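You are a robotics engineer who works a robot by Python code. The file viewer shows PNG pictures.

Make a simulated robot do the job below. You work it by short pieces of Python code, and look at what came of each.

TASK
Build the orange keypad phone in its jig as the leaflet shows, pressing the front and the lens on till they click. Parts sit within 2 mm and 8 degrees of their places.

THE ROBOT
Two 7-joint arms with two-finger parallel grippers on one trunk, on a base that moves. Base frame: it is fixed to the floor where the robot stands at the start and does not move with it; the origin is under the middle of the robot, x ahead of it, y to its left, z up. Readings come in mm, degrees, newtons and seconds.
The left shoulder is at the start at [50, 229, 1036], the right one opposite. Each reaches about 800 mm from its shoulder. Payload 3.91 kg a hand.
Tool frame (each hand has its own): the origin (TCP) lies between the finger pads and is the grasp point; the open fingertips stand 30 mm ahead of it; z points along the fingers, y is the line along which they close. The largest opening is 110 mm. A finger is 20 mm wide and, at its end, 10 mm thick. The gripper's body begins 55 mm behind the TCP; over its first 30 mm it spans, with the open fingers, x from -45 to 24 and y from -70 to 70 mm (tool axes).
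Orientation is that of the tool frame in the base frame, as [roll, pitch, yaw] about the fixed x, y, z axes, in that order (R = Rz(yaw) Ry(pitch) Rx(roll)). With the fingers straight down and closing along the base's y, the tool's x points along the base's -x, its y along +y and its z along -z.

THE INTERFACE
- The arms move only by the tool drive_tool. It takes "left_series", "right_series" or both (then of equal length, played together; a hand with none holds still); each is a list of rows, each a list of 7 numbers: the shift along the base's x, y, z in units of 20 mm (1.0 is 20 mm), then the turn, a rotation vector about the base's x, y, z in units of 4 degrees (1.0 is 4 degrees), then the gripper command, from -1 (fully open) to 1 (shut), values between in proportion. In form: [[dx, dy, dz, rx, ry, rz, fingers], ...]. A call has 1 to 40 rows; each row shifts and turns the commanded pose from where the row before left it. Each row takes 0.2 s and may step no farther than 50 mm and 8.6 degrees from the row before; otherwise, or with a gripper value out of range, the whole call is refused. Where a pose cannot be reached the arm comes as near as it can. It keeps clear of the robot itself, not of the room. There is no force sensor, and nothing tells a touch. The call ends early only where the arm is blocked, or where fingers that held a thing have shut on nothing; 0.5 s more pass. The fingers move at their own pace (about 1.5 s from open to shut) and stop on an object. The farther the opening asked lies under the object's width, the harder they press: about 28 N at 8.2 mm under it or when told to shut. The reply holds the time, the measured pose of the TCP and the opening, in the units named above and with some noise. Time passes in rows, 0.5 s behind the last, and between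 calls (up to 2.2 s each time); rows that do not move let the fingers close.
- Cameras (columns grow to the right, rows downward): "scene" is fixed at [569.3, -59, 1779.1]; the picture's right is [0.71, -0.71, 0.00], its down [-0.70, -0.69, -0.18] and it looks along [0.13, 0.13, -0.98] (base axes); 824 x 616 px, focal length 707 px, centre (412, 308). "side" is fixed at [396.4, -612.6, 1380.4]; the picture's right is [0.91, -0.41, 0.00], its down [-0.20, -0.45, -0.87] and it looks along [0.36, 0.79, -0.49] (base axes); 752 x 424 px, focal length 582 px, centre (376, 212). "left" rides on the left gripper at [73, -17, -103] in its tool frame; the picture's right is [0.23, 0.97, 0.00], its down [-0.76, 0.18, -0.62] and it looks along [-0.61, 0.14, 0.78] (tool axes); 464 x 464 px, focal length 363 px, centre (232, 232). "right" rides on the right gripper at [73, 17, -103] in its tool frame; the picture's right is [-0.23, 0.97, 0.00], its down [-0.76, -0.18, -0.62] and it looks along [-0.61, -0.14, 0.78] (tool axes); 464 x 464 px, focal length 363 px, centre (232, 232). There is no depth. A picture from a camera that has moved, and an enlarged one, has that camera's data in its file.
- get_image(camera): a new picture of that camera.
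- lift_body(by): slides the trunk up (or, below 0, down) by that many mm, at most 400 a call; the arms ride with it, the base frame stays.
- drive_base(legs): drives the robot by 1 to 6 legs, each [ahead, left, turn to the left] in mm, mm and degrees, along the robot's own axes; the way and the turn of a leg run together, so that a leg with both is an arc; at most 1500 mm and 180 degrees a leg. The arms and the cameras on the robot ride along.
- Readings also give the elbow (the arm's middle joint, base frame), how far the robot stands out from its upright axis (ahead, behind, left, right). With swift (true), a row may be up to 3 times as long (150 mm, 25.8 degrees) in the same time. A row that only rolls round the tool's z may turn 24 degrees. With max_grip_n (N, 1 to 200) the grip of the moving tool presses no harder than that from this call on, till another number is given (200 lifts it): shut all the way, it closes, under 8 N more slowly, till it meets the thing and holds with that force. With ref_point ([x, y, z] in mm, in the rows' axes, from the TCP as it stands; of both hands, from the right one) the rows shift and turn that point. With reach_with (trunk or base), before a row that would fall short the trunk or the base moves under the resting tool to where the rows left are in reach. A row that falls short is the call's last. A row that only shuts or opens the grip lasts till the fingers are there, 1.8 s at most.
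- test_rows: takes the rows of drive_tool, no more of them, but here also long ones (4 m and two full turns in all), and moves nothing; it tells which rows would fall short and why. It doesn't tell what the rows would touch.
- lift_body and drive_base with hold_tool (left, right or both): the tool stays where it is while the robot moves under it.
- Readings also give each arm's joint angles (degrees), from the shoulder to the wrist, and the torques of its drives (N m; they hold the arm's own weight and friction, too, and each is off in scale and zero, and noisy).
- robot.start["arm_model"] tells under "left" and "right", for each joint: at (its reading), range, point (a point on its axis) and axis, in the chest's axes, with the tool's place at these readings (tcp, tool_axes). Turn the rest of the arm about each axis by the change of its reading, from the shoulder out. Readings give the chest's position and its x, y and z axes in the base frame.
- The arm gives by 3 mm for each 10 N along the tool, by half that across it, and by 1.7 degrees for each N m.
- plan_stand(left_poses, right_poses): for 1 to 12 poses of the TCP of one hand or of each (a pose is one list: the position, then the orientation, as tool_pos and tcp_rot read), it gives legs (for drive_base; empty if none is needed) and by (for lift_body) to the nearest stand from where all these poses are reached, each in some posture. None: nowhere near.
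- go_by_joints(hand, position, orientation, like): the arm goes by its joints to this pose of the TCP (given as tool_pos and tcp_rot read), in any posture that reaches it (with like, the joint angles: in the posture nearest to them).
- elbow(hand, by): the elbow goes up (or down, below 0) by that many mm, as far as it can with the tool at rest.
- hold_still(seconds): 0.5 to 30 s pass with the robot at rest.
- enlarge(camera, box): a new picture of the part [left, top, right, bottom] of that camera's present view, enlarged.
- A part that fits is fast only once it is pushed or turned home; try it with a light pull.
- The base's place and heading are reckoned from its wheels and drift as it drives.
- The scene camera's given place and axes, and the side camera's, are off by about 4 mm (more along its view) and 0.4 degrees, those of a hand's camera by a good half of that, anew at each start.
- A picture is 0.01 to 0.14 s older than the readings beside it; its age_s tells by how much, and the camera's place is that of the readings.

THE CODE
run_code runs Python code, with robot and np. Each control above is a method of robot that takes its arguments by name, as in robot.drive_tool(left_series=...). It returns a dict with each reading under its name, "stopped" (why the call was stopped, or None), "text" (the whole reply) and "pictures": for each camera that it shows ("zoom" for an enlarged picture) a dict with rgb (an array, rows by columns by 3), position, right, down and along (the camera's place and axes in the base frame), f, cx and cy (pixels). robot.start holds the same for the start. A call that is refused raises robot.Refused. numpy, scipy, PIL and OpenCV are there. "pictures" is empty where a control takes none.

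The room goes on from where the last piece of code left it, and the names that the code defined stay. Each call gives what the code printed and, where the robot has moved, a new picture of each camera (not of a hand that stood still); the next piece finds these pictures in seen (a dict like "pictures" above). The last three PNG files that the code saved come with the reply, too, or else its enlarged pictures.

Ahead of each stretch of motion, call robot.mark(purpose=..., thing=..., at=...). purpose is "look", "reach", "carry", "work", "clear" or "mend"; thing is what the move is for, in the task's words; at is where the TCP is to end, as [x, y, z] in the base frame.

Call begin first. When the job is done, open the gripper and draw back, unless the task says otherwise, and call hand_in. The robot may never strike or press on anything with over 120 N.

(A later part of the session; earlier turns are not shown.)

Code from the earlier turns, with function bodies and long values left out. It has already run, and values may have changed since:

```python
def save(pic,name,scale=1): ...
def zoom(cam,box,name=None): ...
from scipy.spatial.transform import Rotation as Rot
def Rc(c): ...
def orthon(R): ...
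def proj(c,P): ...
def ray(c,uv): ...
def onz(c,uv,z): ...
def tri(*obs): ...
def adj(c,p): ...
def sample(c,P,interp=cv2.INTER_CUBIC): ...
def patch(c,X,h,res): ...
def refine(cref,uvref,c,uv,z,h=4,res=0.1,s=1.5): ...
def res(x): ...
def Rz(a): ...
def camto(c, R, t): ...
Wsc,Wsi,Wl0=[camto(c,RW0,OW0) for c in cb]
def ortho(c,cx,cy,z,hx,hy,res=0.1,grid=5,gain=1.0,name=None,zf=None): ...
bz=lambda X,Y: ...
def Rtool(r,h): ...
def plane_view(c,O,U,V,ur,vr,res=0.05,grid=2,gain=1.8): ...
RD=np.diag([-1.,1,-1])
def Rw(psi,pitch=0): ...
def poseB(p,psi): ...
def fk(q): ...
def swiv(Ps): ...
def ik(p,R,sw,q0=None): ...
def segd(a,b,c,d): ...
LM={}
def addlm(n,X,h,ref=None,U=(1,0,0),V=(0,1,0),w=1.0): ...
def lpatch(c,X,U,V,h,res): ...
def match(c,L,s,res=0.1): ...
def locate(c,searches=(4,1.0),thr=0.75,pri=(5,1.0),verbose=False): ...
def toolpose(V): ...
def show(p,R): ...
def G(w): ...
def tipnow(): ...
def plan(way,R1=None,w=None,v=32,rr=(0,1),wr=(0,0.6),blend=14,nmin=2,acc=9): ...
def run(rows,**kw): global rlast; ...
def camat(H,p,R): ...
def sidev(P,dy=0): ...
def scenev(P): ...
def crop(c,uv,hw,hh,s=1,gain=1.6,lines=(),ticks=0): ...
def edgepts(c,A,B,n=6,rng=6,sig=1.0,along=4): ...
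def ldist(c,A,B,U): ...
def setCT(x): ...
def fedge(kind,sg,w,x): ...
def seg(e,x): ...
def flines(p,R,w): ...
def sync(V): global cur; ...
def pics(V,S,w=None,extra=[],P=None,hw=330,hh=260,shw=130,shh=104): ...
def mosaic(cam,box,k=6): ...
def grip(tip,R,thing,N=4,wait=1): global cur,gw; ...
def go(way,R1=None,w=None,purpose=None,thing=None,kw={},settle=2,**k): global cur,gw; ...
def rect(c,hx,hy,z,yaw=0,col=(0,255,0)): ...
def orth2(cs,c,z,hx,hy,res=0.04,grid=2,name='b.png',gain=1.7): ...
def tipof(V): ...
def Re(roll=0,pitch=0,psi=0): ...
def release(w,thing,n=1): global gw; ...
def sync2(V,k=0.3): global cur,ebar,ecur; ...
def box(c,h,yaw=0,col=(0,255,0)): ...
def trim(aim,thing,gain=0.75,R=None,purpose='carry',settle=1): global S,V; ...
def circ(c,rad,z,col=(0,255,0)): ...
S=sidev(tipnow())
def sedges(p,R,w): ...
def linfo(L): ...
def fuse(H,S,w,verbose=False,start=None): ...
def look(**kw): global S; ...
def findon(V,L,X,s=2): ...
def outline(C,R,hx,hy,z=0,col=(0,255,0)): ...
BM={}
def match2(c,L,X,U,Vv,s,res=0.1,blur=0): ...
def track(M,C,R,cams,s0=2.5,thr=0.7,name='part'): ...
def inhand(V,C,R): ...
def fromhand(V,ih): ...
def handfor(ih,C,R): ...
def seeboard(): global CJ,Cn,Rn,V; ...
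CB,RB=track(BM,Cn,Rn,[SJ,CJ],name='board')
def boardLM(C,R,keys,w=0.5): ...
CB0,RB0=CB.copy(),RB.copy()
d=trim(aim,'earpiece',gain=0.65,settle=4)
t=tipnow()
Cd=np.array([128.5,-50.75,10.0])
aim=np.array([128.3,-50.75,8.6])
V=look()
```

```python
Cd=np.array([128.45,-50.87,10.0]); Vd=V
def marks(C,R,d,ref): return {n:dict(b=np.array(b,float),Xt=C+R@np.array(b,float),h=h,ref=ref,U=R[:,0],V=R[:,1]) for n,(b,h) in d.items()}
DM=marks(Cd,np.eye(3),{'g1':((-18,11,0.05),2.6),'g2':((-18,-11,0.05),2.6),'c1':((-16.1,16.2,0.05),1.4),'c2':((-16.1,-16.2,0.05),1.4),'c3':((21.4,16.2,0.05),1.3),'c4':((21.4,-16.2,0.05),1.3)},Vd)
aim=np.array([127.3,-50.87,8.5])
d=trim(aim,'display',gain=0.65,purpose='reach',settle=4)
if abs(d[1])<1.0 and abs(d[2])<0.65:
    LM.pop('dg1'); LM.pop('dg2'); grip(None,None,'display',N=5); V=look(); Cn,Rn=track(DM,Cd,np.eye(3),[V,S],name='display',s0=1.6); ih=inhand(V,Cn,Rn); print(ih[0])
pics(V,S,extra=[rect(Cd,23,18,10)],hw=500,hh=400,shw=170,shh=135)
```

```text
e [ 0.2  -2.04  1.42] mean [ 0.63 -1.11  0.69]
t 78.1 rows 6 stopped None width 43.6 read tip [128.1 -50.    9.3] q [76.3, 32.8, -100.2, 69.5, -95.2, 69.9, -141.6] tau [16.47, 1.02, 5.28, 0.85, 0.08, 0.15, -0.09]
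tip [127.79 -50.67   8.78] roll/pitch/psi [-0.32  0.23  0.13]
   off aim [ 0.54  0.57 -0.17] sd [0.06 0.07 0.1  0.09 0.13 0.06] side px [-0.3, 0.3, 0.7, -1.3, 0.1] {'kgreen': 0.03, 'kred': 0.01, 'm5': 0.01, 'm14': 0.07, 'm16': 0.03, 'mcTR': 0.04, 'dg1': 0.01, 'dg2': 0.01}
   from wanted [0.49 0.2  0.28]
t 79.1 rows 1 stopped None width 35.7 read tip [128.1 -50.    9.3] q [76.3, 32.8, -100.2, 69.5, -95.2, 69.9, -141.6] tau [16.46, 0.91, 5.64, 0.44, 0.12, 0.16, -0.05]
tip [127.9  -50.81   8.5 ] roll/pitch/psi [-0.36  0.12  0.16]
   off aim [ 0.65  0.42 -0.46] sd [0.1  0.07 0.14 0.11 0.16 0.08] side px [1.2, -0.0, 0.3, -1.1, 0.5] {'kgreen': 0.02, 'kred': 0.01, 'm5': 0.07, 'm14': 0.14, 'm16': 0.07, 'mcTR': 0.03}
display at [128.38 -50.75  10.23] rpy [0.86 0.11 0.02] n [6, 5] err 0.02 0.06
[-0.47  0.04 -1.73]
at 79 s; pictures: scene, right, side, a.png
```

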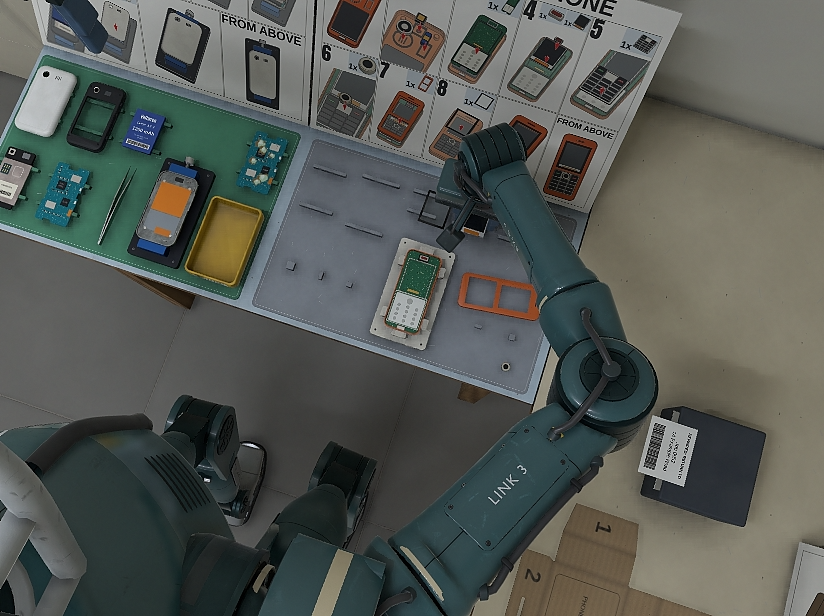

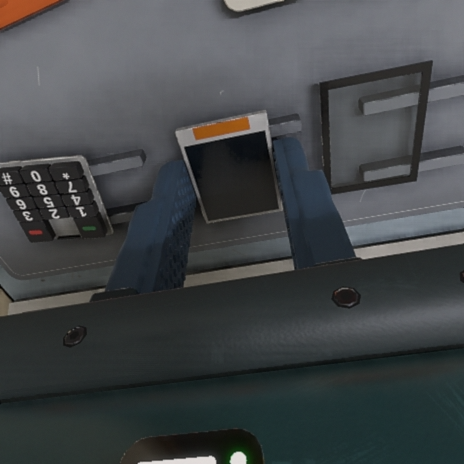

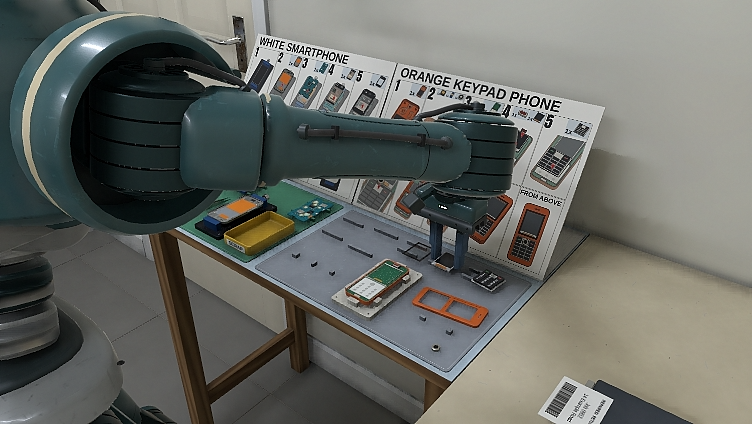

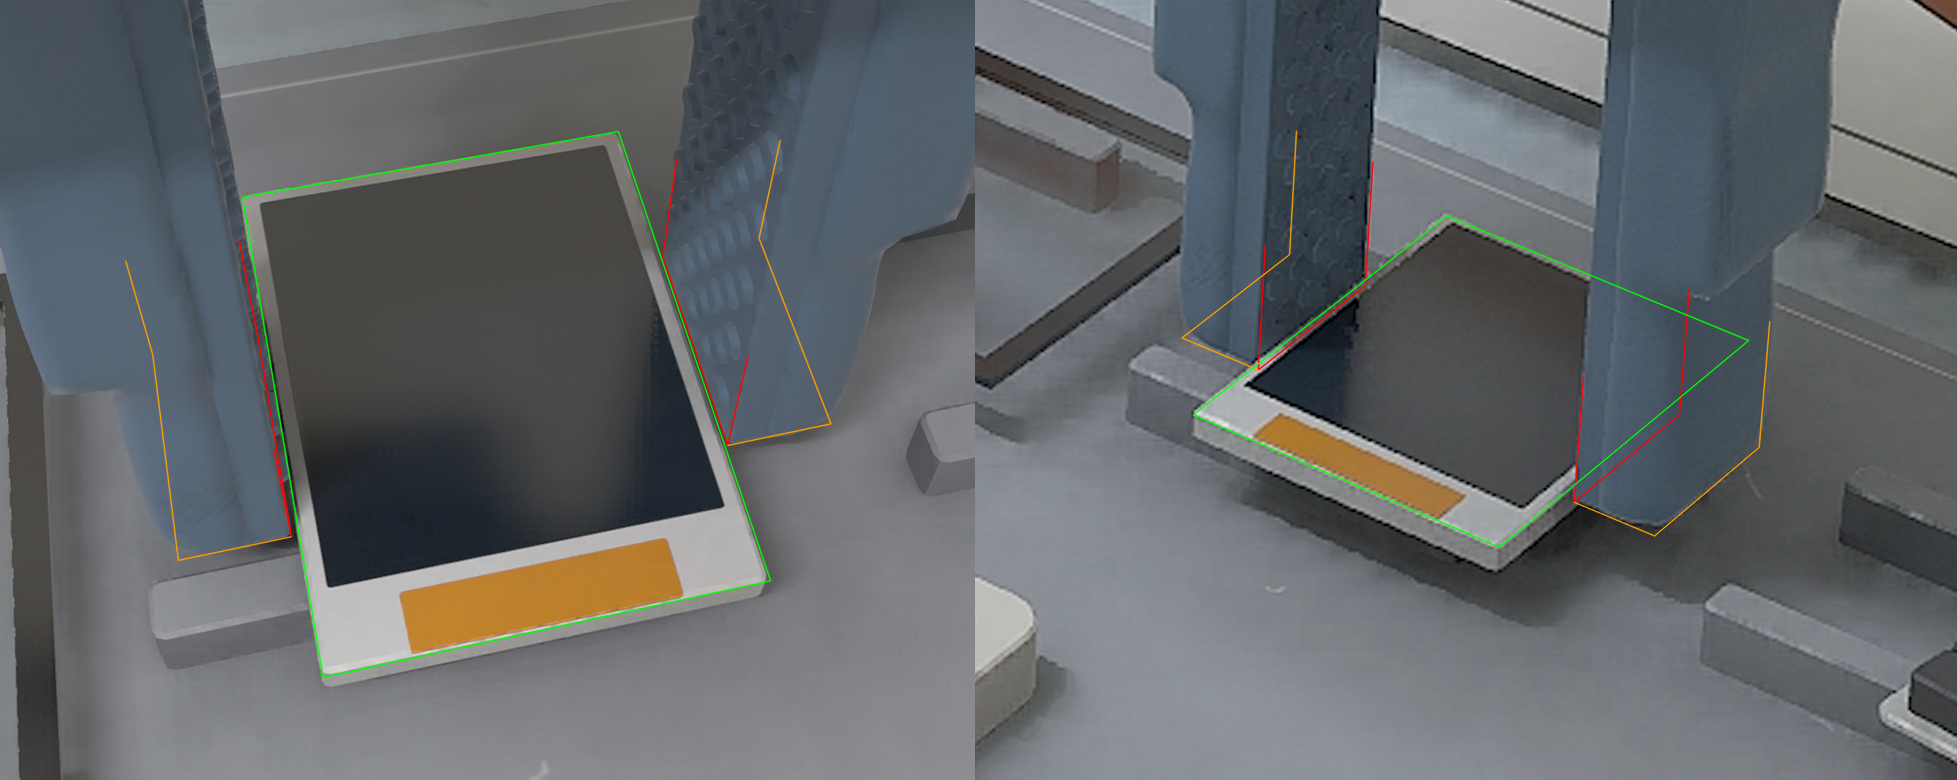

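```python
CJ=scenev((0,0,20)); SJ=sidev((0,0,20)); CB,RB=track(BM,CB,RB,[SJ,CJ],name='board'); boardLM(CB,RB,'abcdeklm')
def onboard(xy): 
    yw=Rot.from_matrix(RB).as_euler('xyz',degrees=True)[2]; yw0=Rot.from_matrix(RB0).as_euler('xyz',degrees=True)[2]
    return (CB+Rz(yw-yw0)@(np.array([xy[0],xy[1],CB0[2]])-CB0))[:2],yw
tg,yw=onboard((18.5,-0.12)); print(tg,yw)
aim,Rt=handfor(ih,[tg[0],tg[1],22.3+1.73],Rot.from_euler('xyz',[1.0,0,yw],degrees=True).as_matrix()); print(aim)
sync2(V,0.0); t=tipnow()
r=go([(t[0],t[1],42),(aim[0],aim[1],44),aim+[0,0,1.5]],Rt,rr=(0.1,0.8),purpose='carry',thing='display',acc=5,settle=5)
def seepart(M,name,hx,hy,s0=1.6,hw=500,hh=400):
    global V,Cn,Rn,ih
    V=look(); Cn,Rn=track(M,*fromhand(V,ih),[V,S],name=name,s0=s0); ih=inhand(V,Cn,Rn); print('   in hand',ih[0],'from target',Cn[:2]-tg)
    pics(V,S,extra=[outline(Cn,Rn,hx,hy)],hw=hw,hh=hh,shw=170,shh=135)
seepart(DM,'display',23,18)
```

```text
board at [-0.58 -0.15 19.85] rpy [ 0.04 -0.13  0.2 ] n [12, 13] err 0.02 0.11
[18.5  -0.12] 0.20431360745738486
[18.03 -0.18 22.3 ]
   e [ 0.85 -1.62  0.96] mean [ 0.68 -1.21  0.75]
t 83.2 rows 20 stopped None width 35.7 read tip [17.8  0.5 26.9] q [78.1, 40.7, -103.9, 101.0, -103.6, 70.8, -117.0] tau [13.7, 1.26, 5.86, 1.3, 0.07, 0.15, -0.11]
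tip [17.61  0.1  24.58] roll/pitch/psi [ 0.06 -0.04  0.5 ]
   off aim [-0.42  0.27  0.78] sd [0.07 0.07 0.12 0.13 0.27 0.06] side px [0.7, 0.4, 1.3, -1.2, 0.4] {'m0': 0.2, 'm5': 0.01, 'm9': 0.12, 'fw1': 0.16, 'fw2': 0.23, 'B_a': 0.06, 'B_c': 0.04, 'B_d': 0.09, 'B_e': 0.02}
display at [18.1   0.14 26.27] rpy [ 1.21 -0.04  0.4 ] n [6, 5] err 0.02 0.06
   in hand [-0.49  0.04 -1.69] from target [-0.41  0.26]
at 83 s; pictures: scene, right, side, a.png
```

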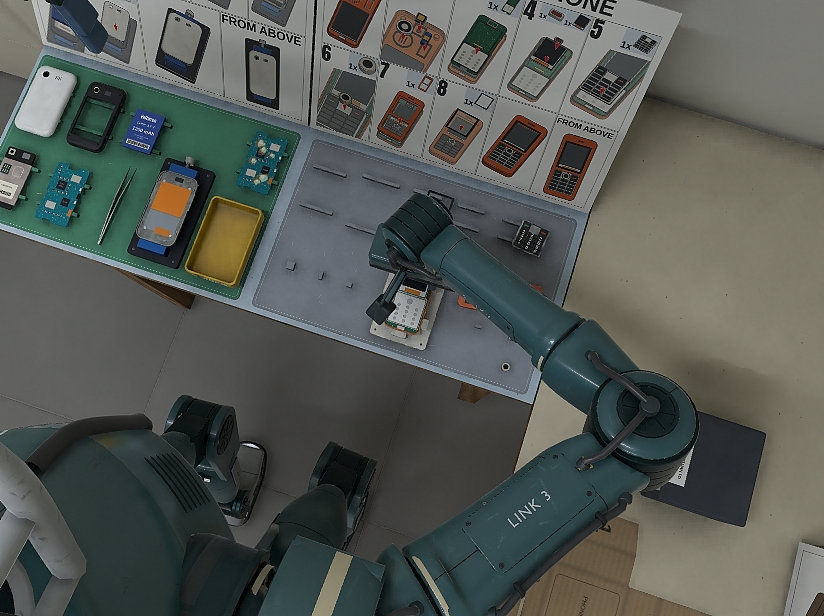

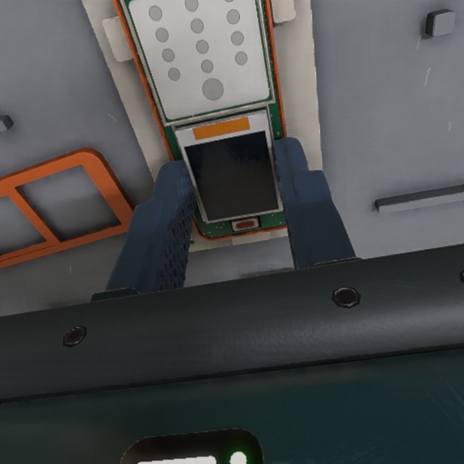

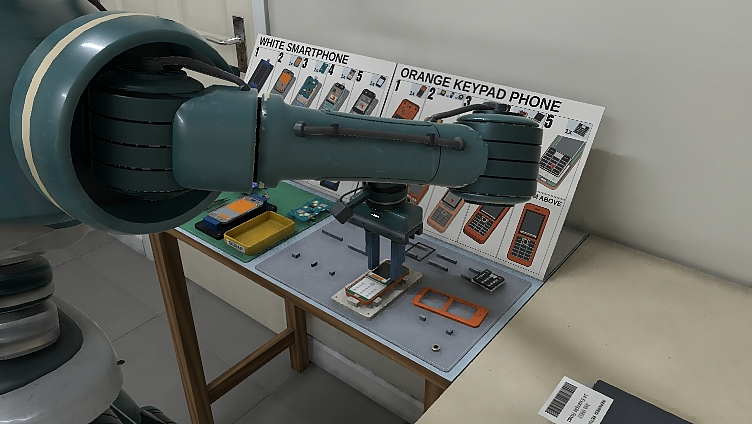

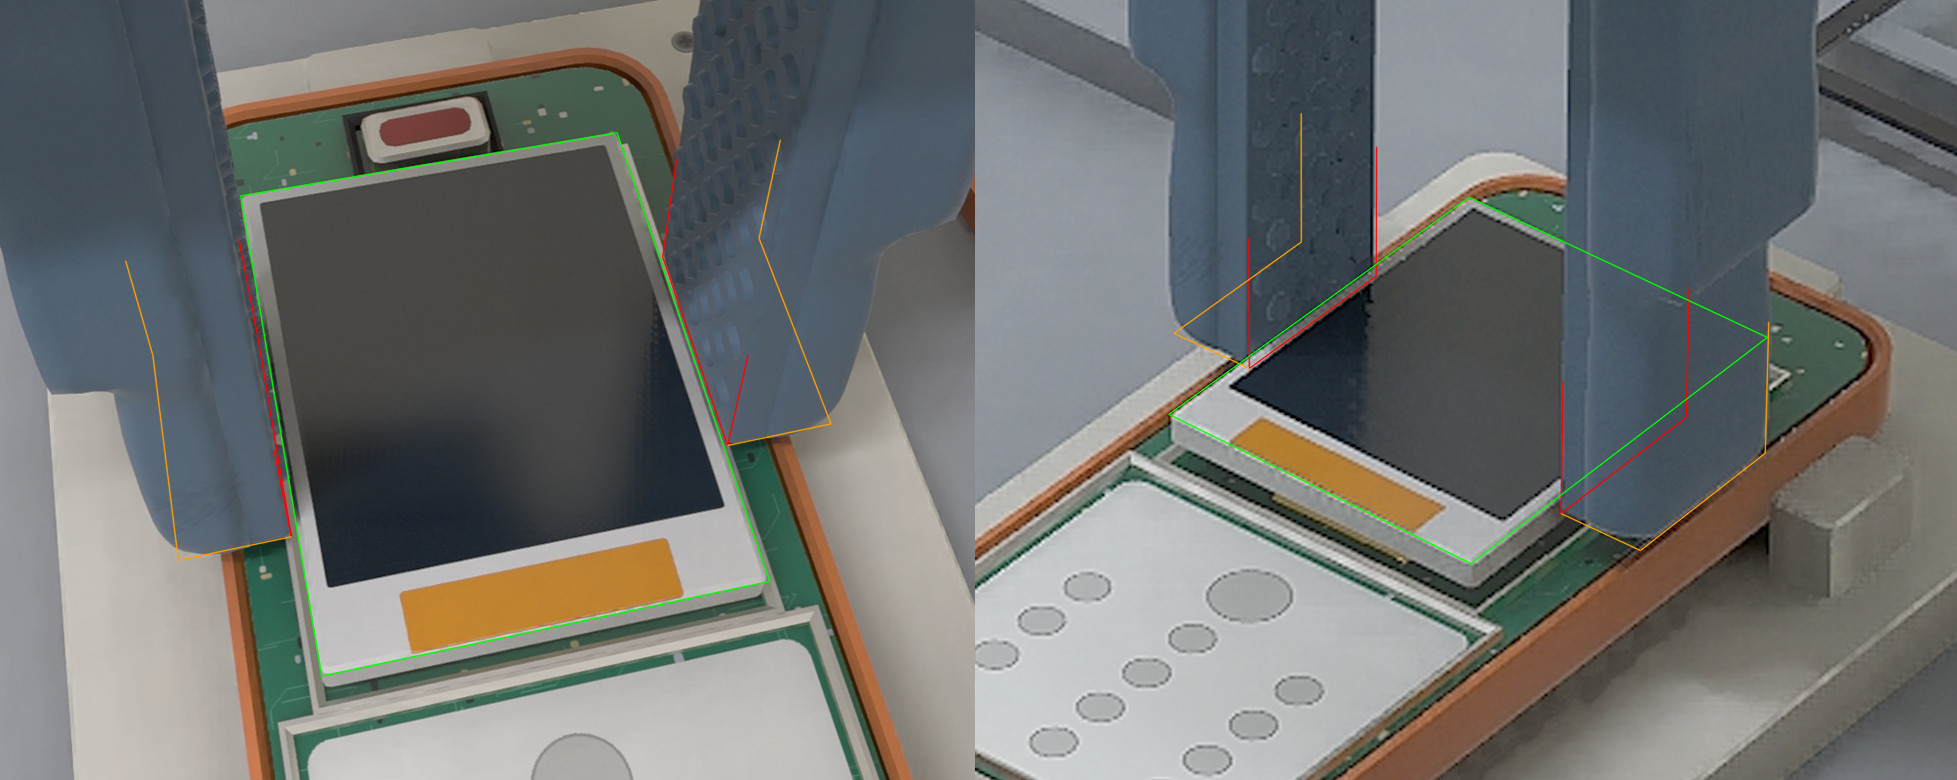

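```python
sync2(V,0.6)
r=go([aim+[0,0,0.1]],None,purpose='carry',thing='display',acc=2,settle=6)
seepart(DM,'display',23,18)
if np.abs(Cn[:2]-tg).max()<0.6 and tipof(V)[2]<23.1:
    release(41,'display'); V=look(); Cn,Rn=track(DM,np.array([tg[0],tg[1],22.85]),Rz(yw),[V,S],name='display',s0=1.6)
    pics(V,S,extra=[],hw=500,hh=400,shw=170,shh=135)
```

```text
e [ 0.25 -0.94  1.52] mean [ 0.59 -1.16  0.9 ]
t 85.1 rows 9 stopped None width 35.7 read tip [21.3 -0.  23.7] q [77.9, 40.5, -103.9, 100.5, -103.6, 70.5, -117.2] tau [13.92, 1.02, 5.89, 1.29, 0.07, 0.18, -0.09]
tip [18.48  0.06 22.47] roll/pitch/psi [ 0.15 -0.14  0.53]
   off aim [0.45 0.23 0.07] sd [0.07 0.06 0.12 0.11 0.2  0.07] side px [1.1, -0.5, 1.7, -0.7, -0.2] {'m0': 0.11, 'm5': 0.1, 'm9': 0.2, 'fw1': 0.27, 'fw2': 0.34, 'B_a': 0.03, 'B_c': 0.29, 'B_d': 0.09, 'B_e': 0.06, 'B_l': 0.24}
display at [19.05  0.05 24.24] rpy [ 0.77 -0.26  0.42] n [6, 5] err 0.04 0.10
   in hand [-0.58 -0.   -1.76] from target [0.55 0.18]
t 85.7 rows 1 stopped None width 40.7 read tip [21.3 -0.  23.8] q [77.9, 40.5, -103.9, 100.5, -103.6, 70.5, -117.2] tau [13.94, 0.8, 6.06, 1.52, 0.08, 0.16, -0.08]
tip [18.47  0.08 22.57] roll/pitch/psi [ 0.16 -0.17  0.57]
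   off aim [0.44 0.26 0.17] sd [0.07 0.05 0.1  0.09 0.12 0.05] side px [0.6, -0.0, 1.7, -0.4, 0.8] {'sTR': 0.08, 'm0': 0.06, 'm5': 0.03, 'm9': 0.17, 'fw2': 0.3, 'B_a': 0.04, 'B_c': 0.3, 'B_d': 0.08, 'B_e': 0.08, 'B_l': 0.32, 'B_m': 0.24}
display at [18.41 -0.04 22.99] rpy [0.12 0.03 0.4 ] n [6, 5] err 0.04 0.11
at 86 s; pictures: scene, right, side, a.png
```

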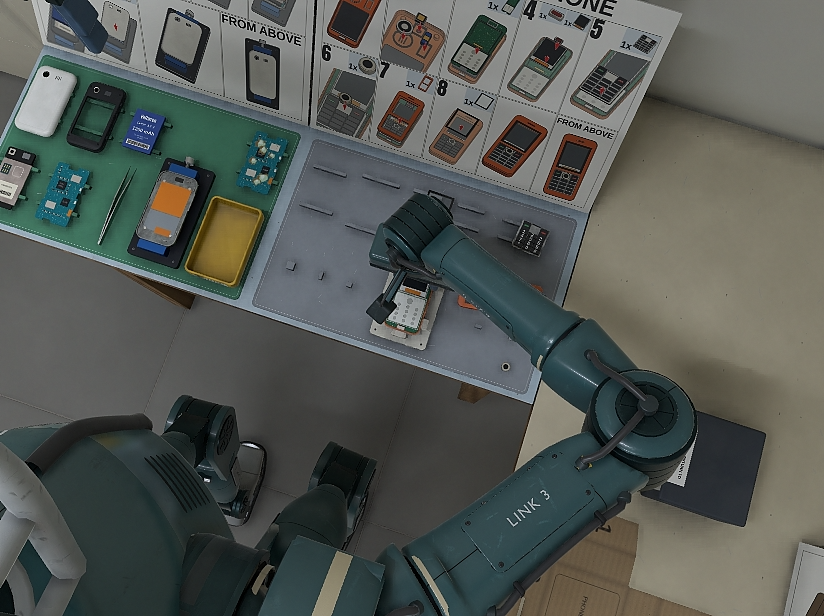

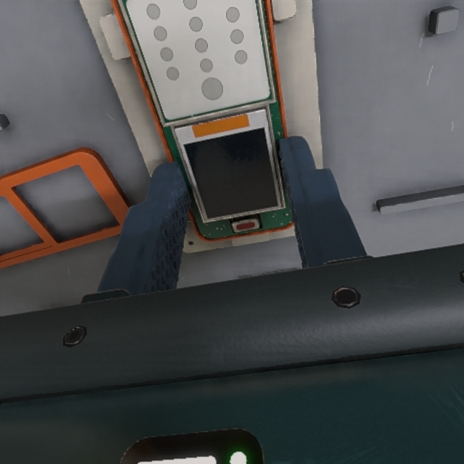

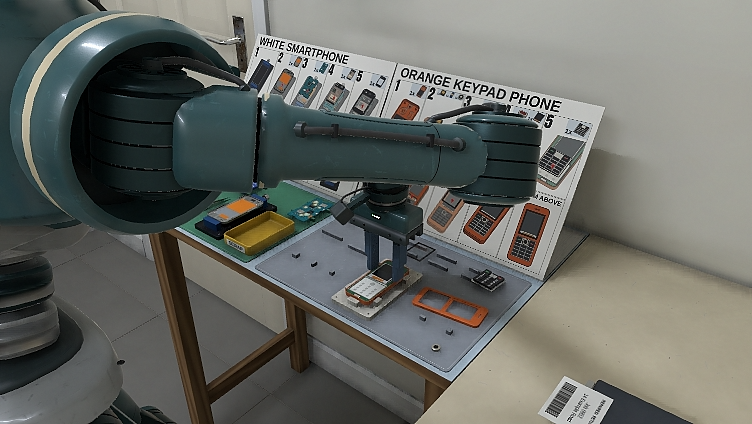

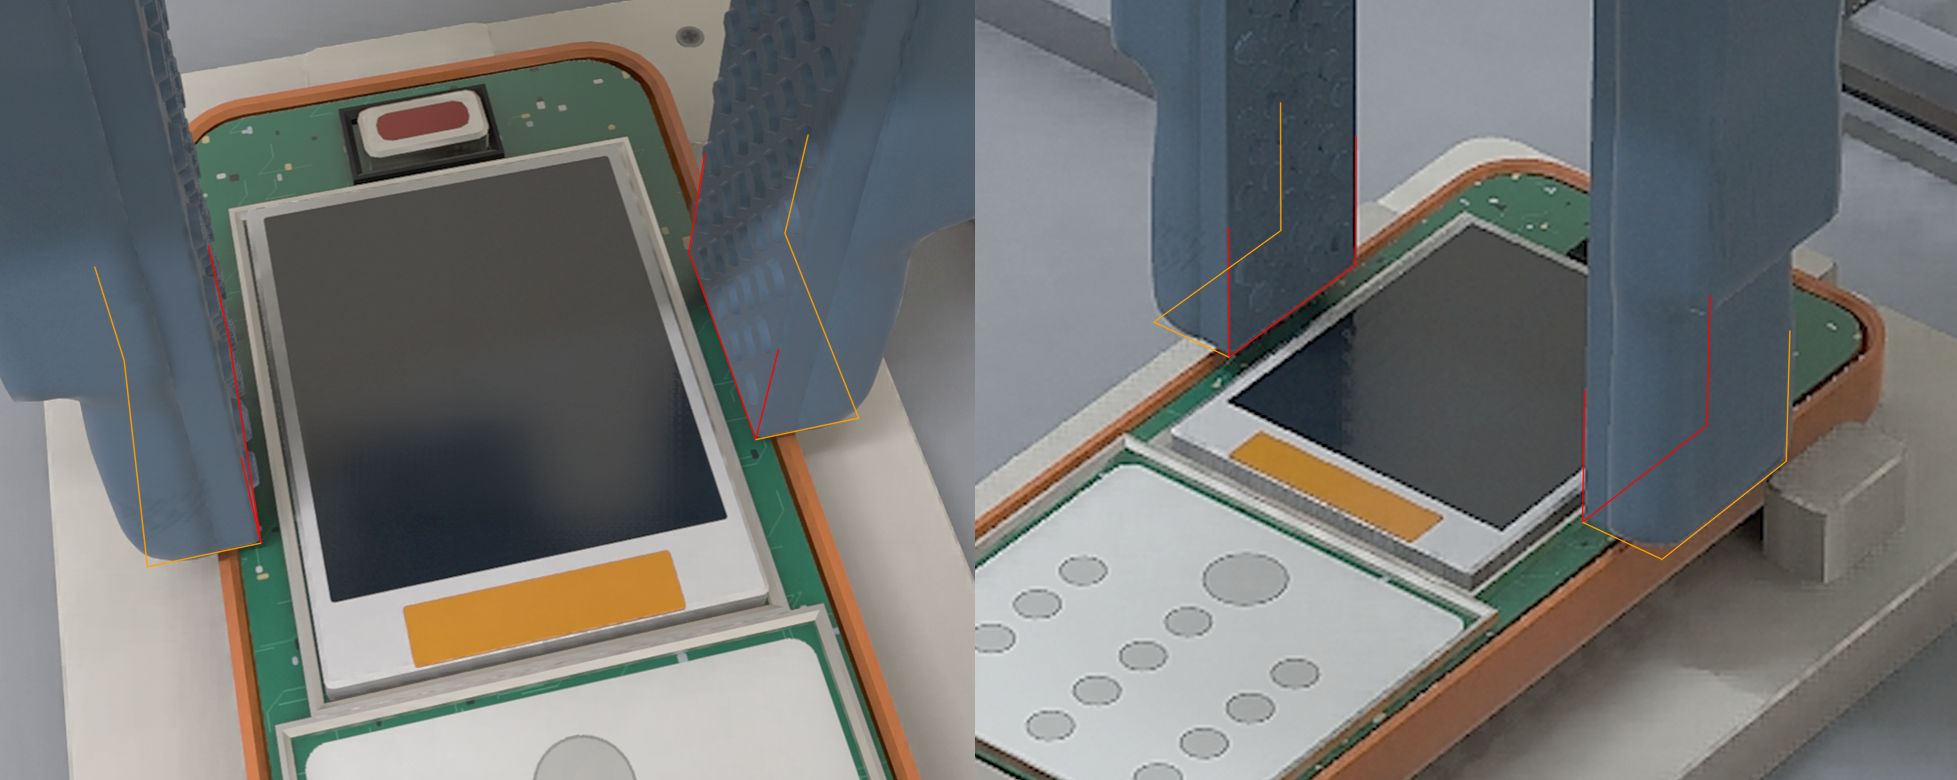

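```python
Rk=Rz(-7.2); Ck=np.array([126.2,-132.75,12.45]); aim=np.array([126.0,-132.7,9.9])
sync2(V,0.0); t=tipnow()
r=go([(t[0],t[1],42),(aim[0],aim[1],38),aim+[0,0.3,0.2]],Rk@RD,w=45,wr=(0.2,0.65),rr=(0.1,0.8),purpose='reach',thing='keypad',acc=5,settle=5)
V=look(); pics(V,S,extra=[outline(Ck,Rk,20.75,20.75,-4.45)],hw=500,hh=400,shw=170,shh=135)
def pv(c,C,R,z,h=24,res=0.06): return plane_view(c,[C[0],C[1],z],-R[:,1],-R[:,0],(-h,h),(-h,h),res=res,grid=2,gain=1.7)
save(np.hstack([pv(V,Ck,Rk,8.0),pv(Wsc,Ck,Rk,8.0)]),'b.png')
```

```text
e [ 0.82 -0.77  1.44] mean [ 0.64 -1.08  1.01]
t 90.0 rows 21 stopped None width 43.6 read tip [ 127.8 -132.3   11.5] q [75.7, 41.3, -99.2, 68.0, -93.0, 68.9, -145.0] tau [16.01, 2.14, 5.27, 0.36, 0.08, 0.18, -0.06]
tip [ 126.14 -132.23   10.21] roll/pitch/psi [ 0.23  0.15 -7.05]
   off aim [0.14 0.17 0.11] sd [0.1  0.06 0.11 0.15 0.29 0.09] side px [-0.0, 0.2, 0.7, -1.2, 0.2] {'kgreen': 0.02, 'kred': 0.01, 'm5': 0.04, 'm6': 0.03, 'm16': 0.01}
at 90 s; pictures: scene, right, side, a.png, b.png
```

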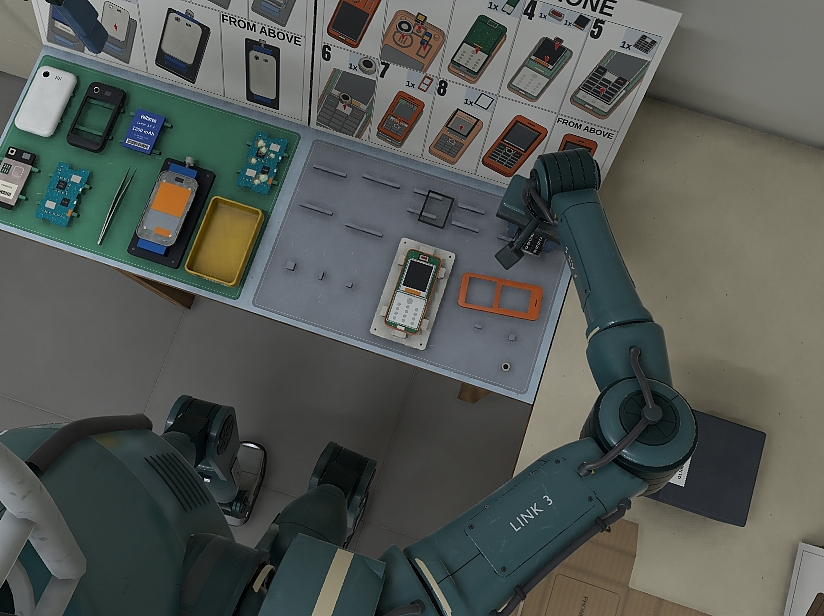

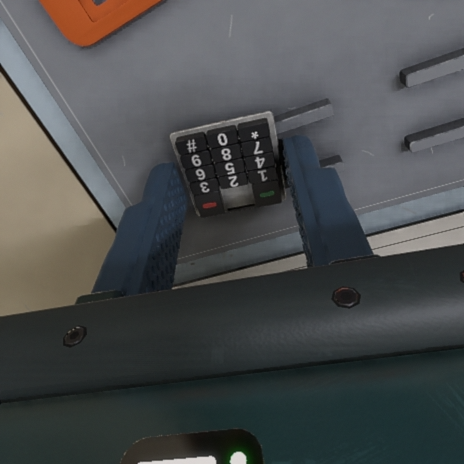

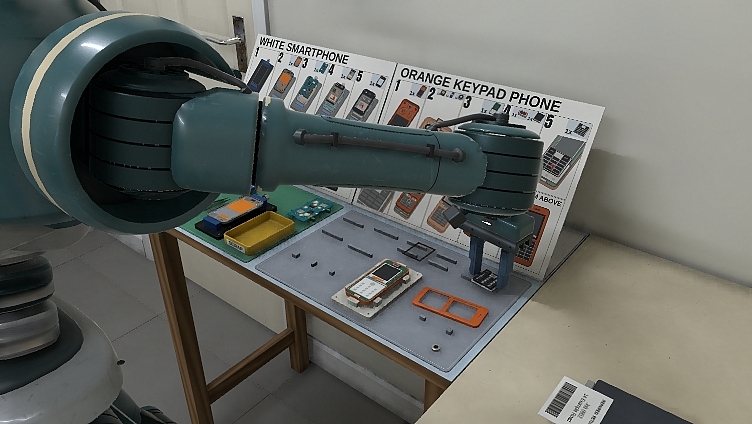

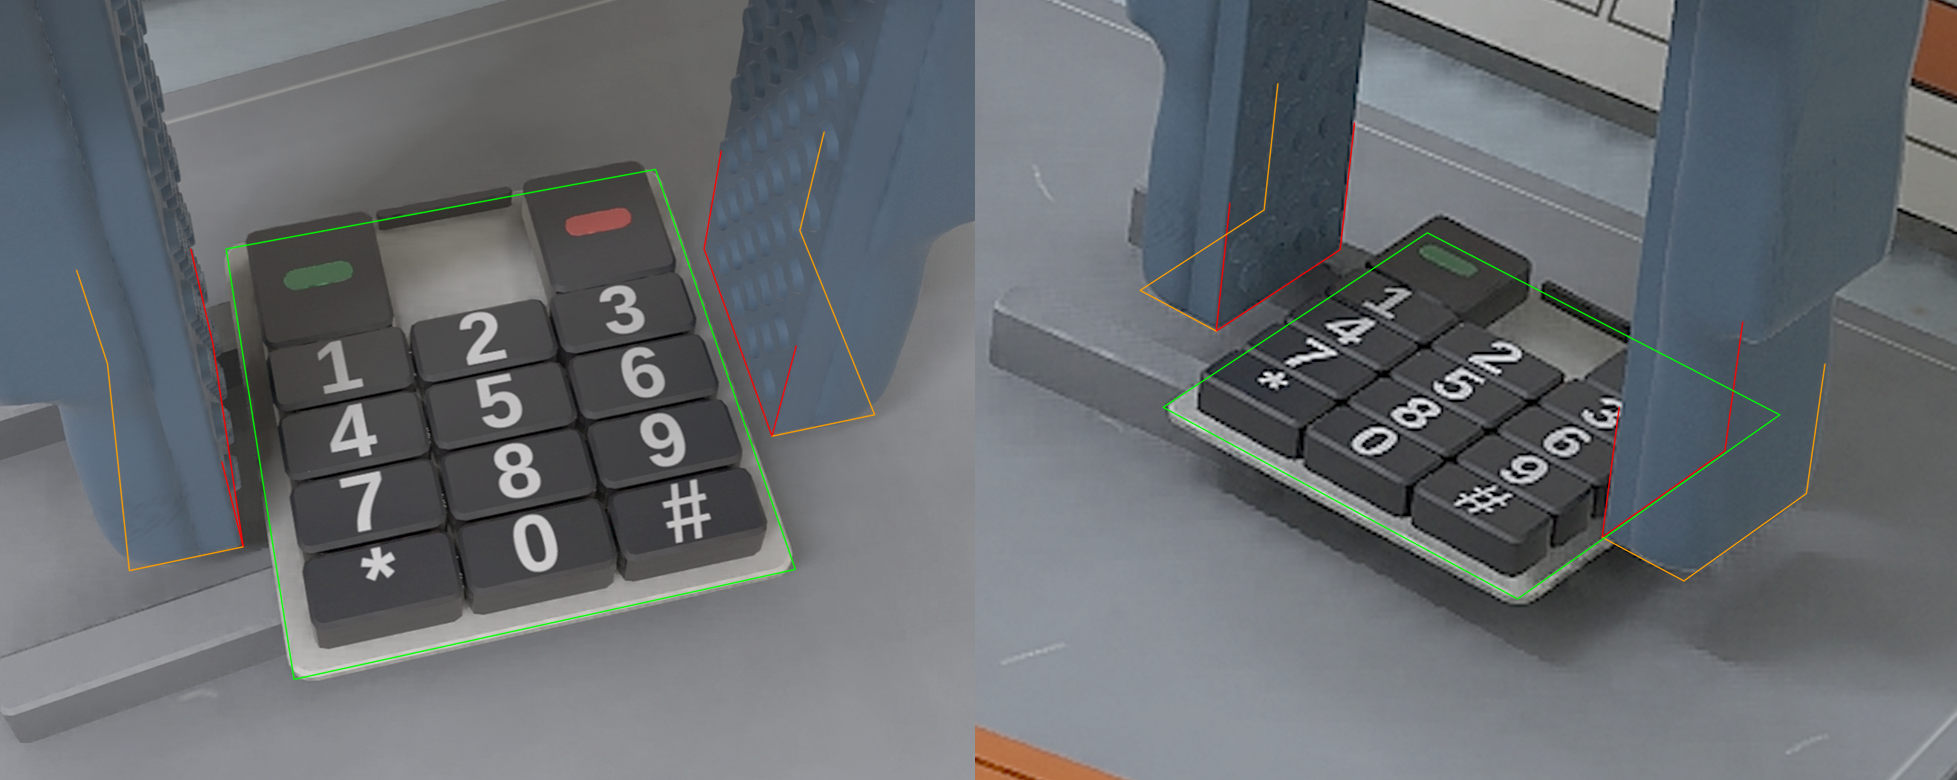

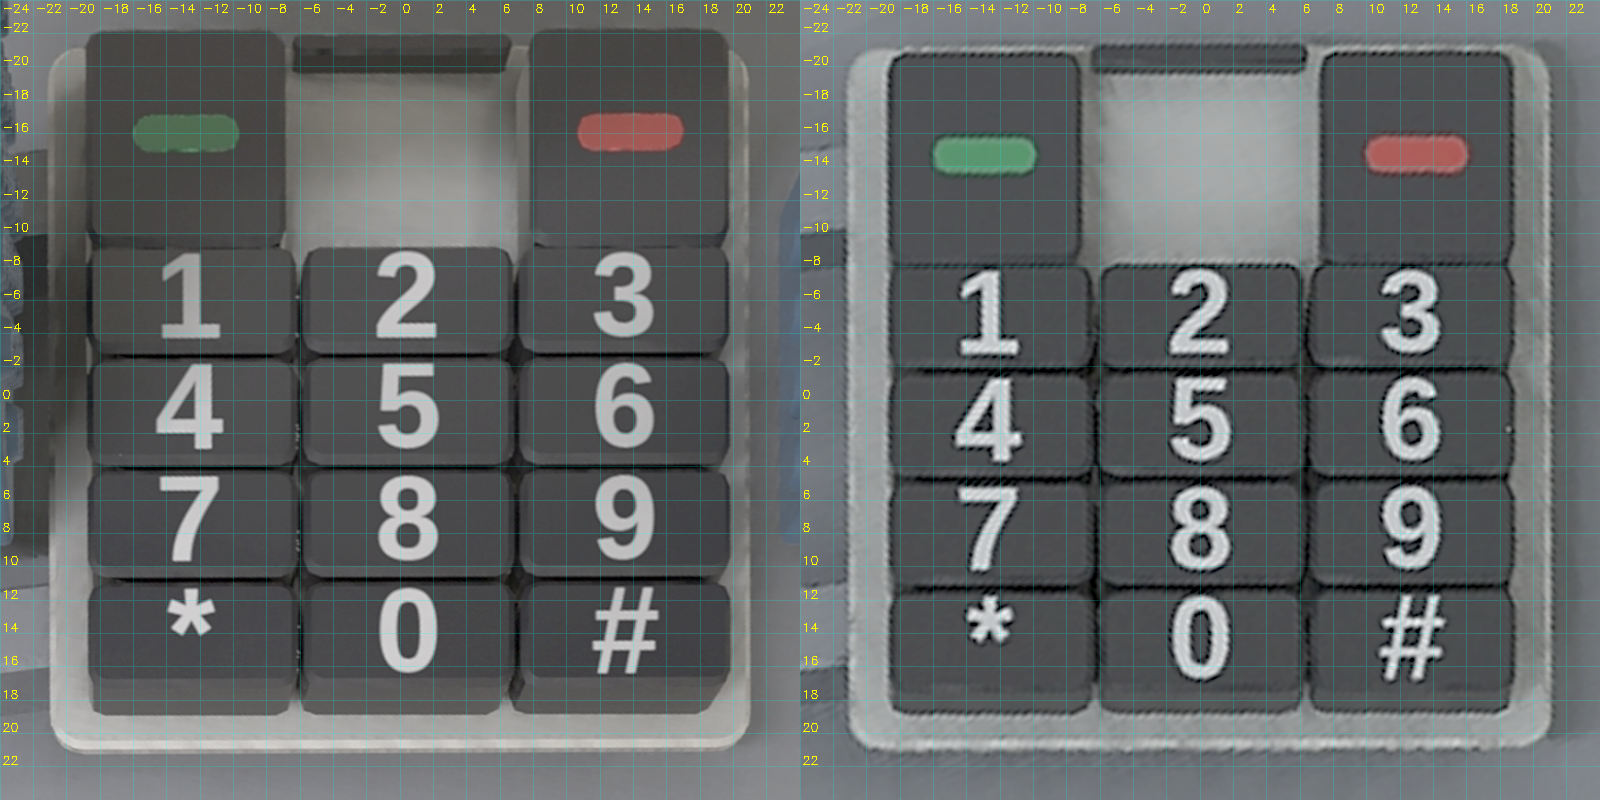

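```python
Rk=Rz(-7.1); Ck=np.array([126.5,-132.8,12.45]); Vk=V
KM=marks(Ck,Rk,{'g':((12.9,13,0.03),3.6),'r':((12.9,-13,0.03),3.6),'1':((3.4,12.6,0),2.8),'3':((3.4,-12.6,0),2.8),'5':((-3,0,0),2.8),'s':((-15,12.6,0),2.2),'h':((-16,-12.6,0),2.8),'0':((-16,0,0),2.8)},Vk)
track(KM,Ck,Rk,[Wsc,Wsi],name='check')
LM.pop('kgreen'); LM.pop('kred'); grip(None,None,'keypad',N=5); V=look(); Cn,Rn=track(KM,Ck,Rk,[V,S],name='keypad',s0=1.6); ih=inhand(V,Cn,Rn); print(ih[0])
pics(V,S,extra=[outline(Cn,Rn,21,21,-4.45)],hw=500,hh=400,shw=170,shh=135)
for k in 'fghij': BM.pop(k)
CJ=scenev((0,0,20)); SJ=sidev((0,0,20)); CB,RB=track(BM,CB,RB,[SJ,CJ],name='board'); boardLM(CB,RB,'klm')
CD,RDp=track(DM,np.array([18.4,0,22.9]),Rz(0.4),[SJ,CJ],name='display',s0=1.5)
tg,yw=onboard((-28.1,-0.3)); print(tg,yw)
```

```text
check at [ 126.54 -132.78   12.41] rpy [ 0.03  0.12 -7.05] n [8, 8] err 0.01 0.06
t 91.3 rows 1 stopped None width 37.3 read tip [ 127.8 -132.4   11.6] q [75.7, 41.3, -99.2, 68.0, -93.0, 68.9, -145.0] tau [15.71, 1.25, 5.57, 0.36, 0.08, 0.12, -0.1]
tip [ 126.06 -132.4    10.3 ] roll/pitch/psi [ 0.44 -0.05 -7.09]
   off aim [0.06 0.   0.2 ] sd [0.18 0.08 0.17 0.21 0.35 0.12] side px [-1.9, 0.5, 0.4, -1.0, 0.3] {'m5': 0.08, 'm6': 0.04, 'm16': 0.04}
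keypad at [ 126.4  -132.47   12.59] rpy [-0.02 -0.01 -7.16] n [8, 6] err 0.02 0.05
[-0.35 -0.02 -2.29]
board at [-0.29 -0.01 19.87] rpy [-0.03 -0.12  0.43] n [7, 8] err 0.02 0.14
display at [18.68  0.09 22.83] rpy [-0.01  0.04  0.39] n [6, 6] err 0.01 0.03
[-27.8   -0.27] 0.43255398845861603
at 91 s; pictures: scene, right, side, a.png
```

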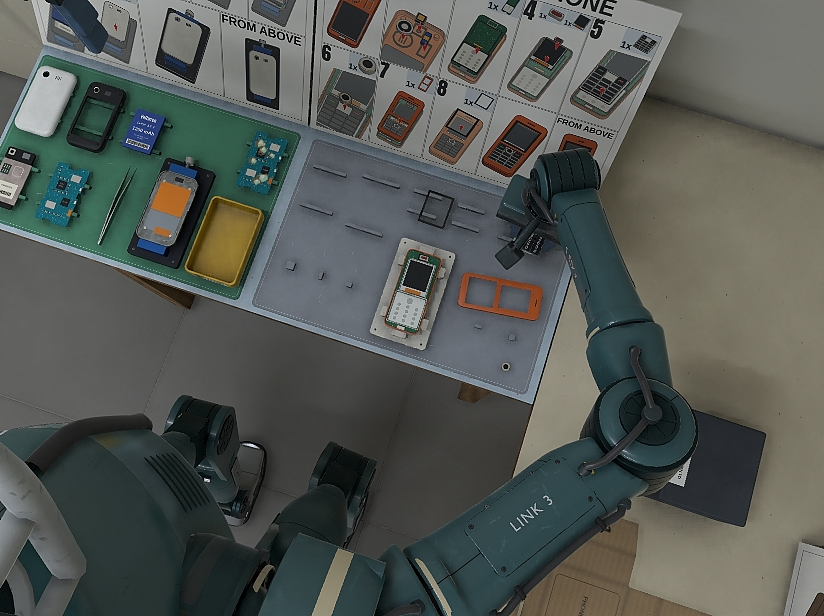

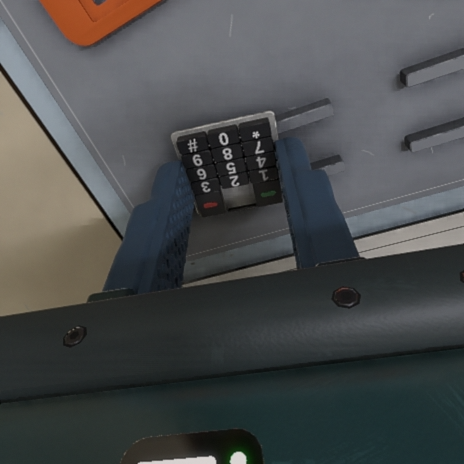

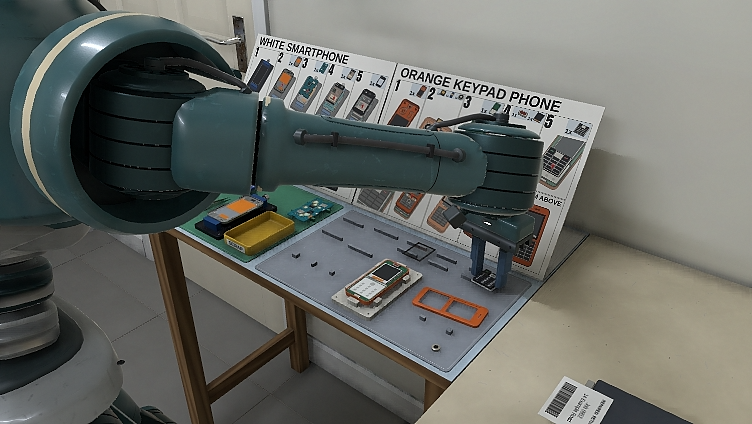

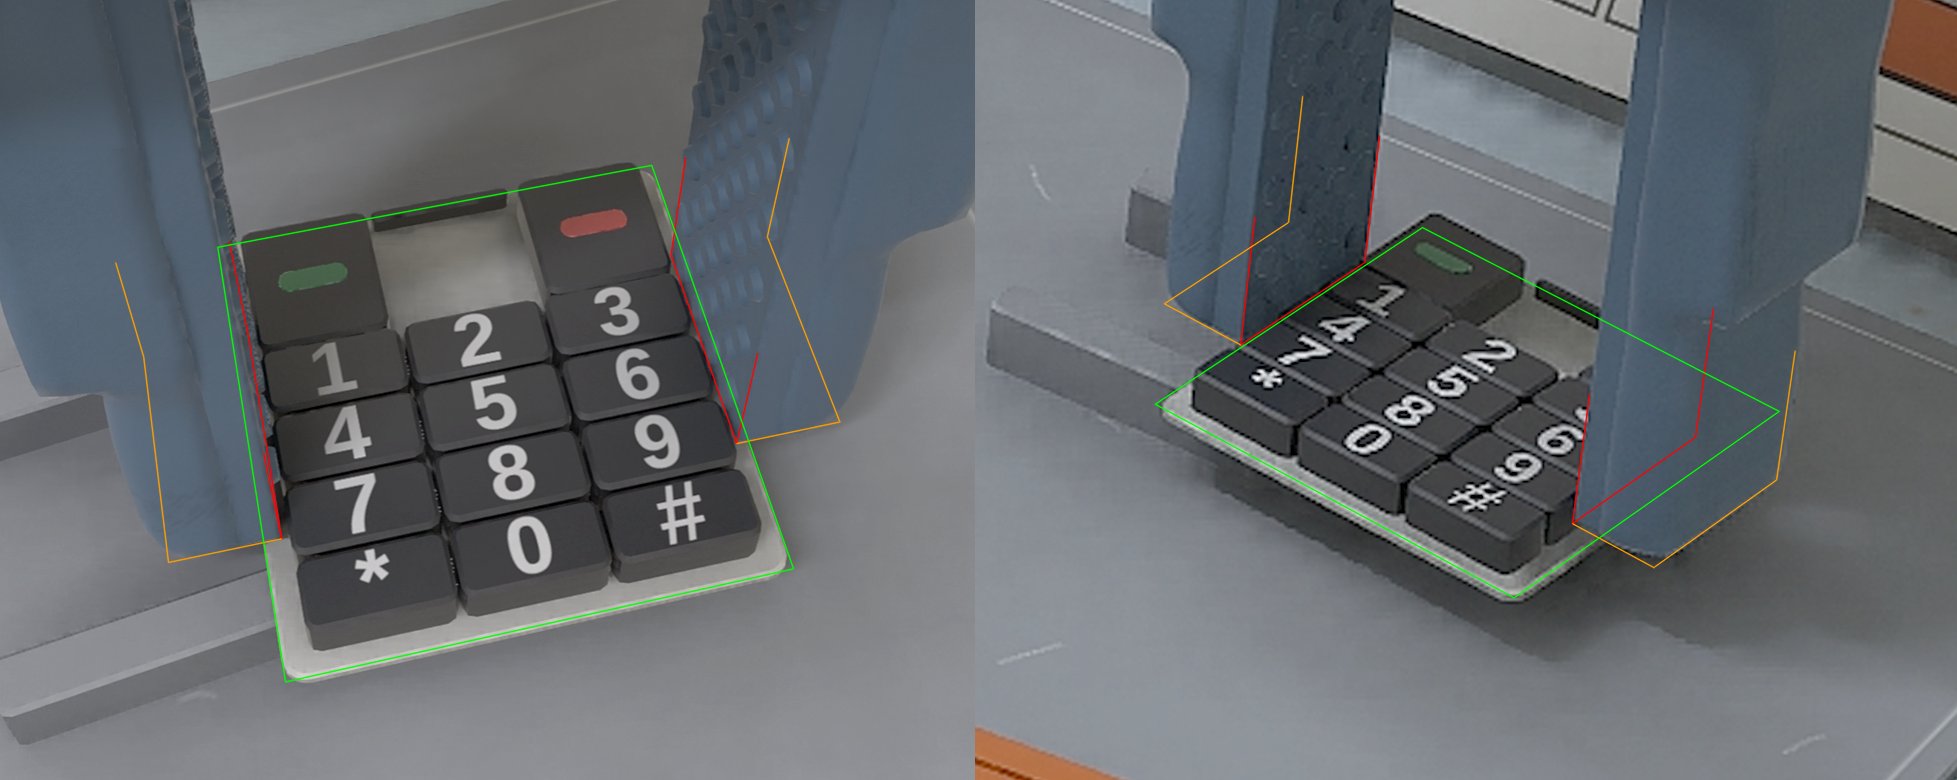

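```python
def partLM(pre,M,C,R,w=0.5):
    for k in list(LM):
        if k.startswith(pre): LM.pop(k)
    for k,L in M.items():
        LM[pre+k]=dict(X=C+R@L['b'],Xt=C+R@L['b'],h=L['h'],ref=CJ,U=np.array([1.,0,0]),V=np.array([0,1.,0]),w=w)
partLM('D_',DM,CD,RDp)
aim,Rt=handfor(ih,[tg[0],tg[1],25.3+0.5],Rot.from_euler('xyz',[-0.1,0,yw],degrees=True).as_matrix()); print(aim)
sync2(V,0.0); t=tipnow()
r=go([(t[0],t[1],44),(aim[0],aim[1],48),aim+[0,0,2.0]],Rt,rr=(0.1,0.8),purpose='carry',thing='keypad',acc=5,settle=5)
seepart(KM,'keypad',18.7,18.7)
```

```text
[-28.15  -0.25  23.51]
   e [ 0.7  -1.08  1.21] mean [ 0.65 -1.08  1.05]
t 96.0 rows 23 stopped None width 37.3 read tip [-28.    0.4  26.9] q [76.7, 44.7, -104.5, 111.6, -108.5, 71.7, -109.5] tau [13.02, 1.41, 5.66, 1.85, 0.09, 0.1, -0.09]
tip [-28.74   0.7   25.62] roll/pitch/psi [ 0.19 -0.02  0.52]
   off aim [-0.59  0.95  0.11] sd [0.06 0.05 0.09 0.11 0.15 0.06] side px [-1.1, 0.7, 0.9, -0.9, 0.1] {'sBL': 0.04, 'sBR': 0.01, 'm0': 0.11, 'm3': 0.02, 'B_k': 0.16, 'D_g1': 0.02, 'D_g2': 0.05, 'D_c1': 0.04, 'D_c2': 0.07}
keypad at [-28.43   0.71  27.91] rpy [-0.22 -0.42  0.47] n [8, 6] err 0.02 0.07
   in hand [-0.31  0.01 -2.29] from target [-0.63  0.98]
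at 96 s; pictures: scene, right, side, a.png
```

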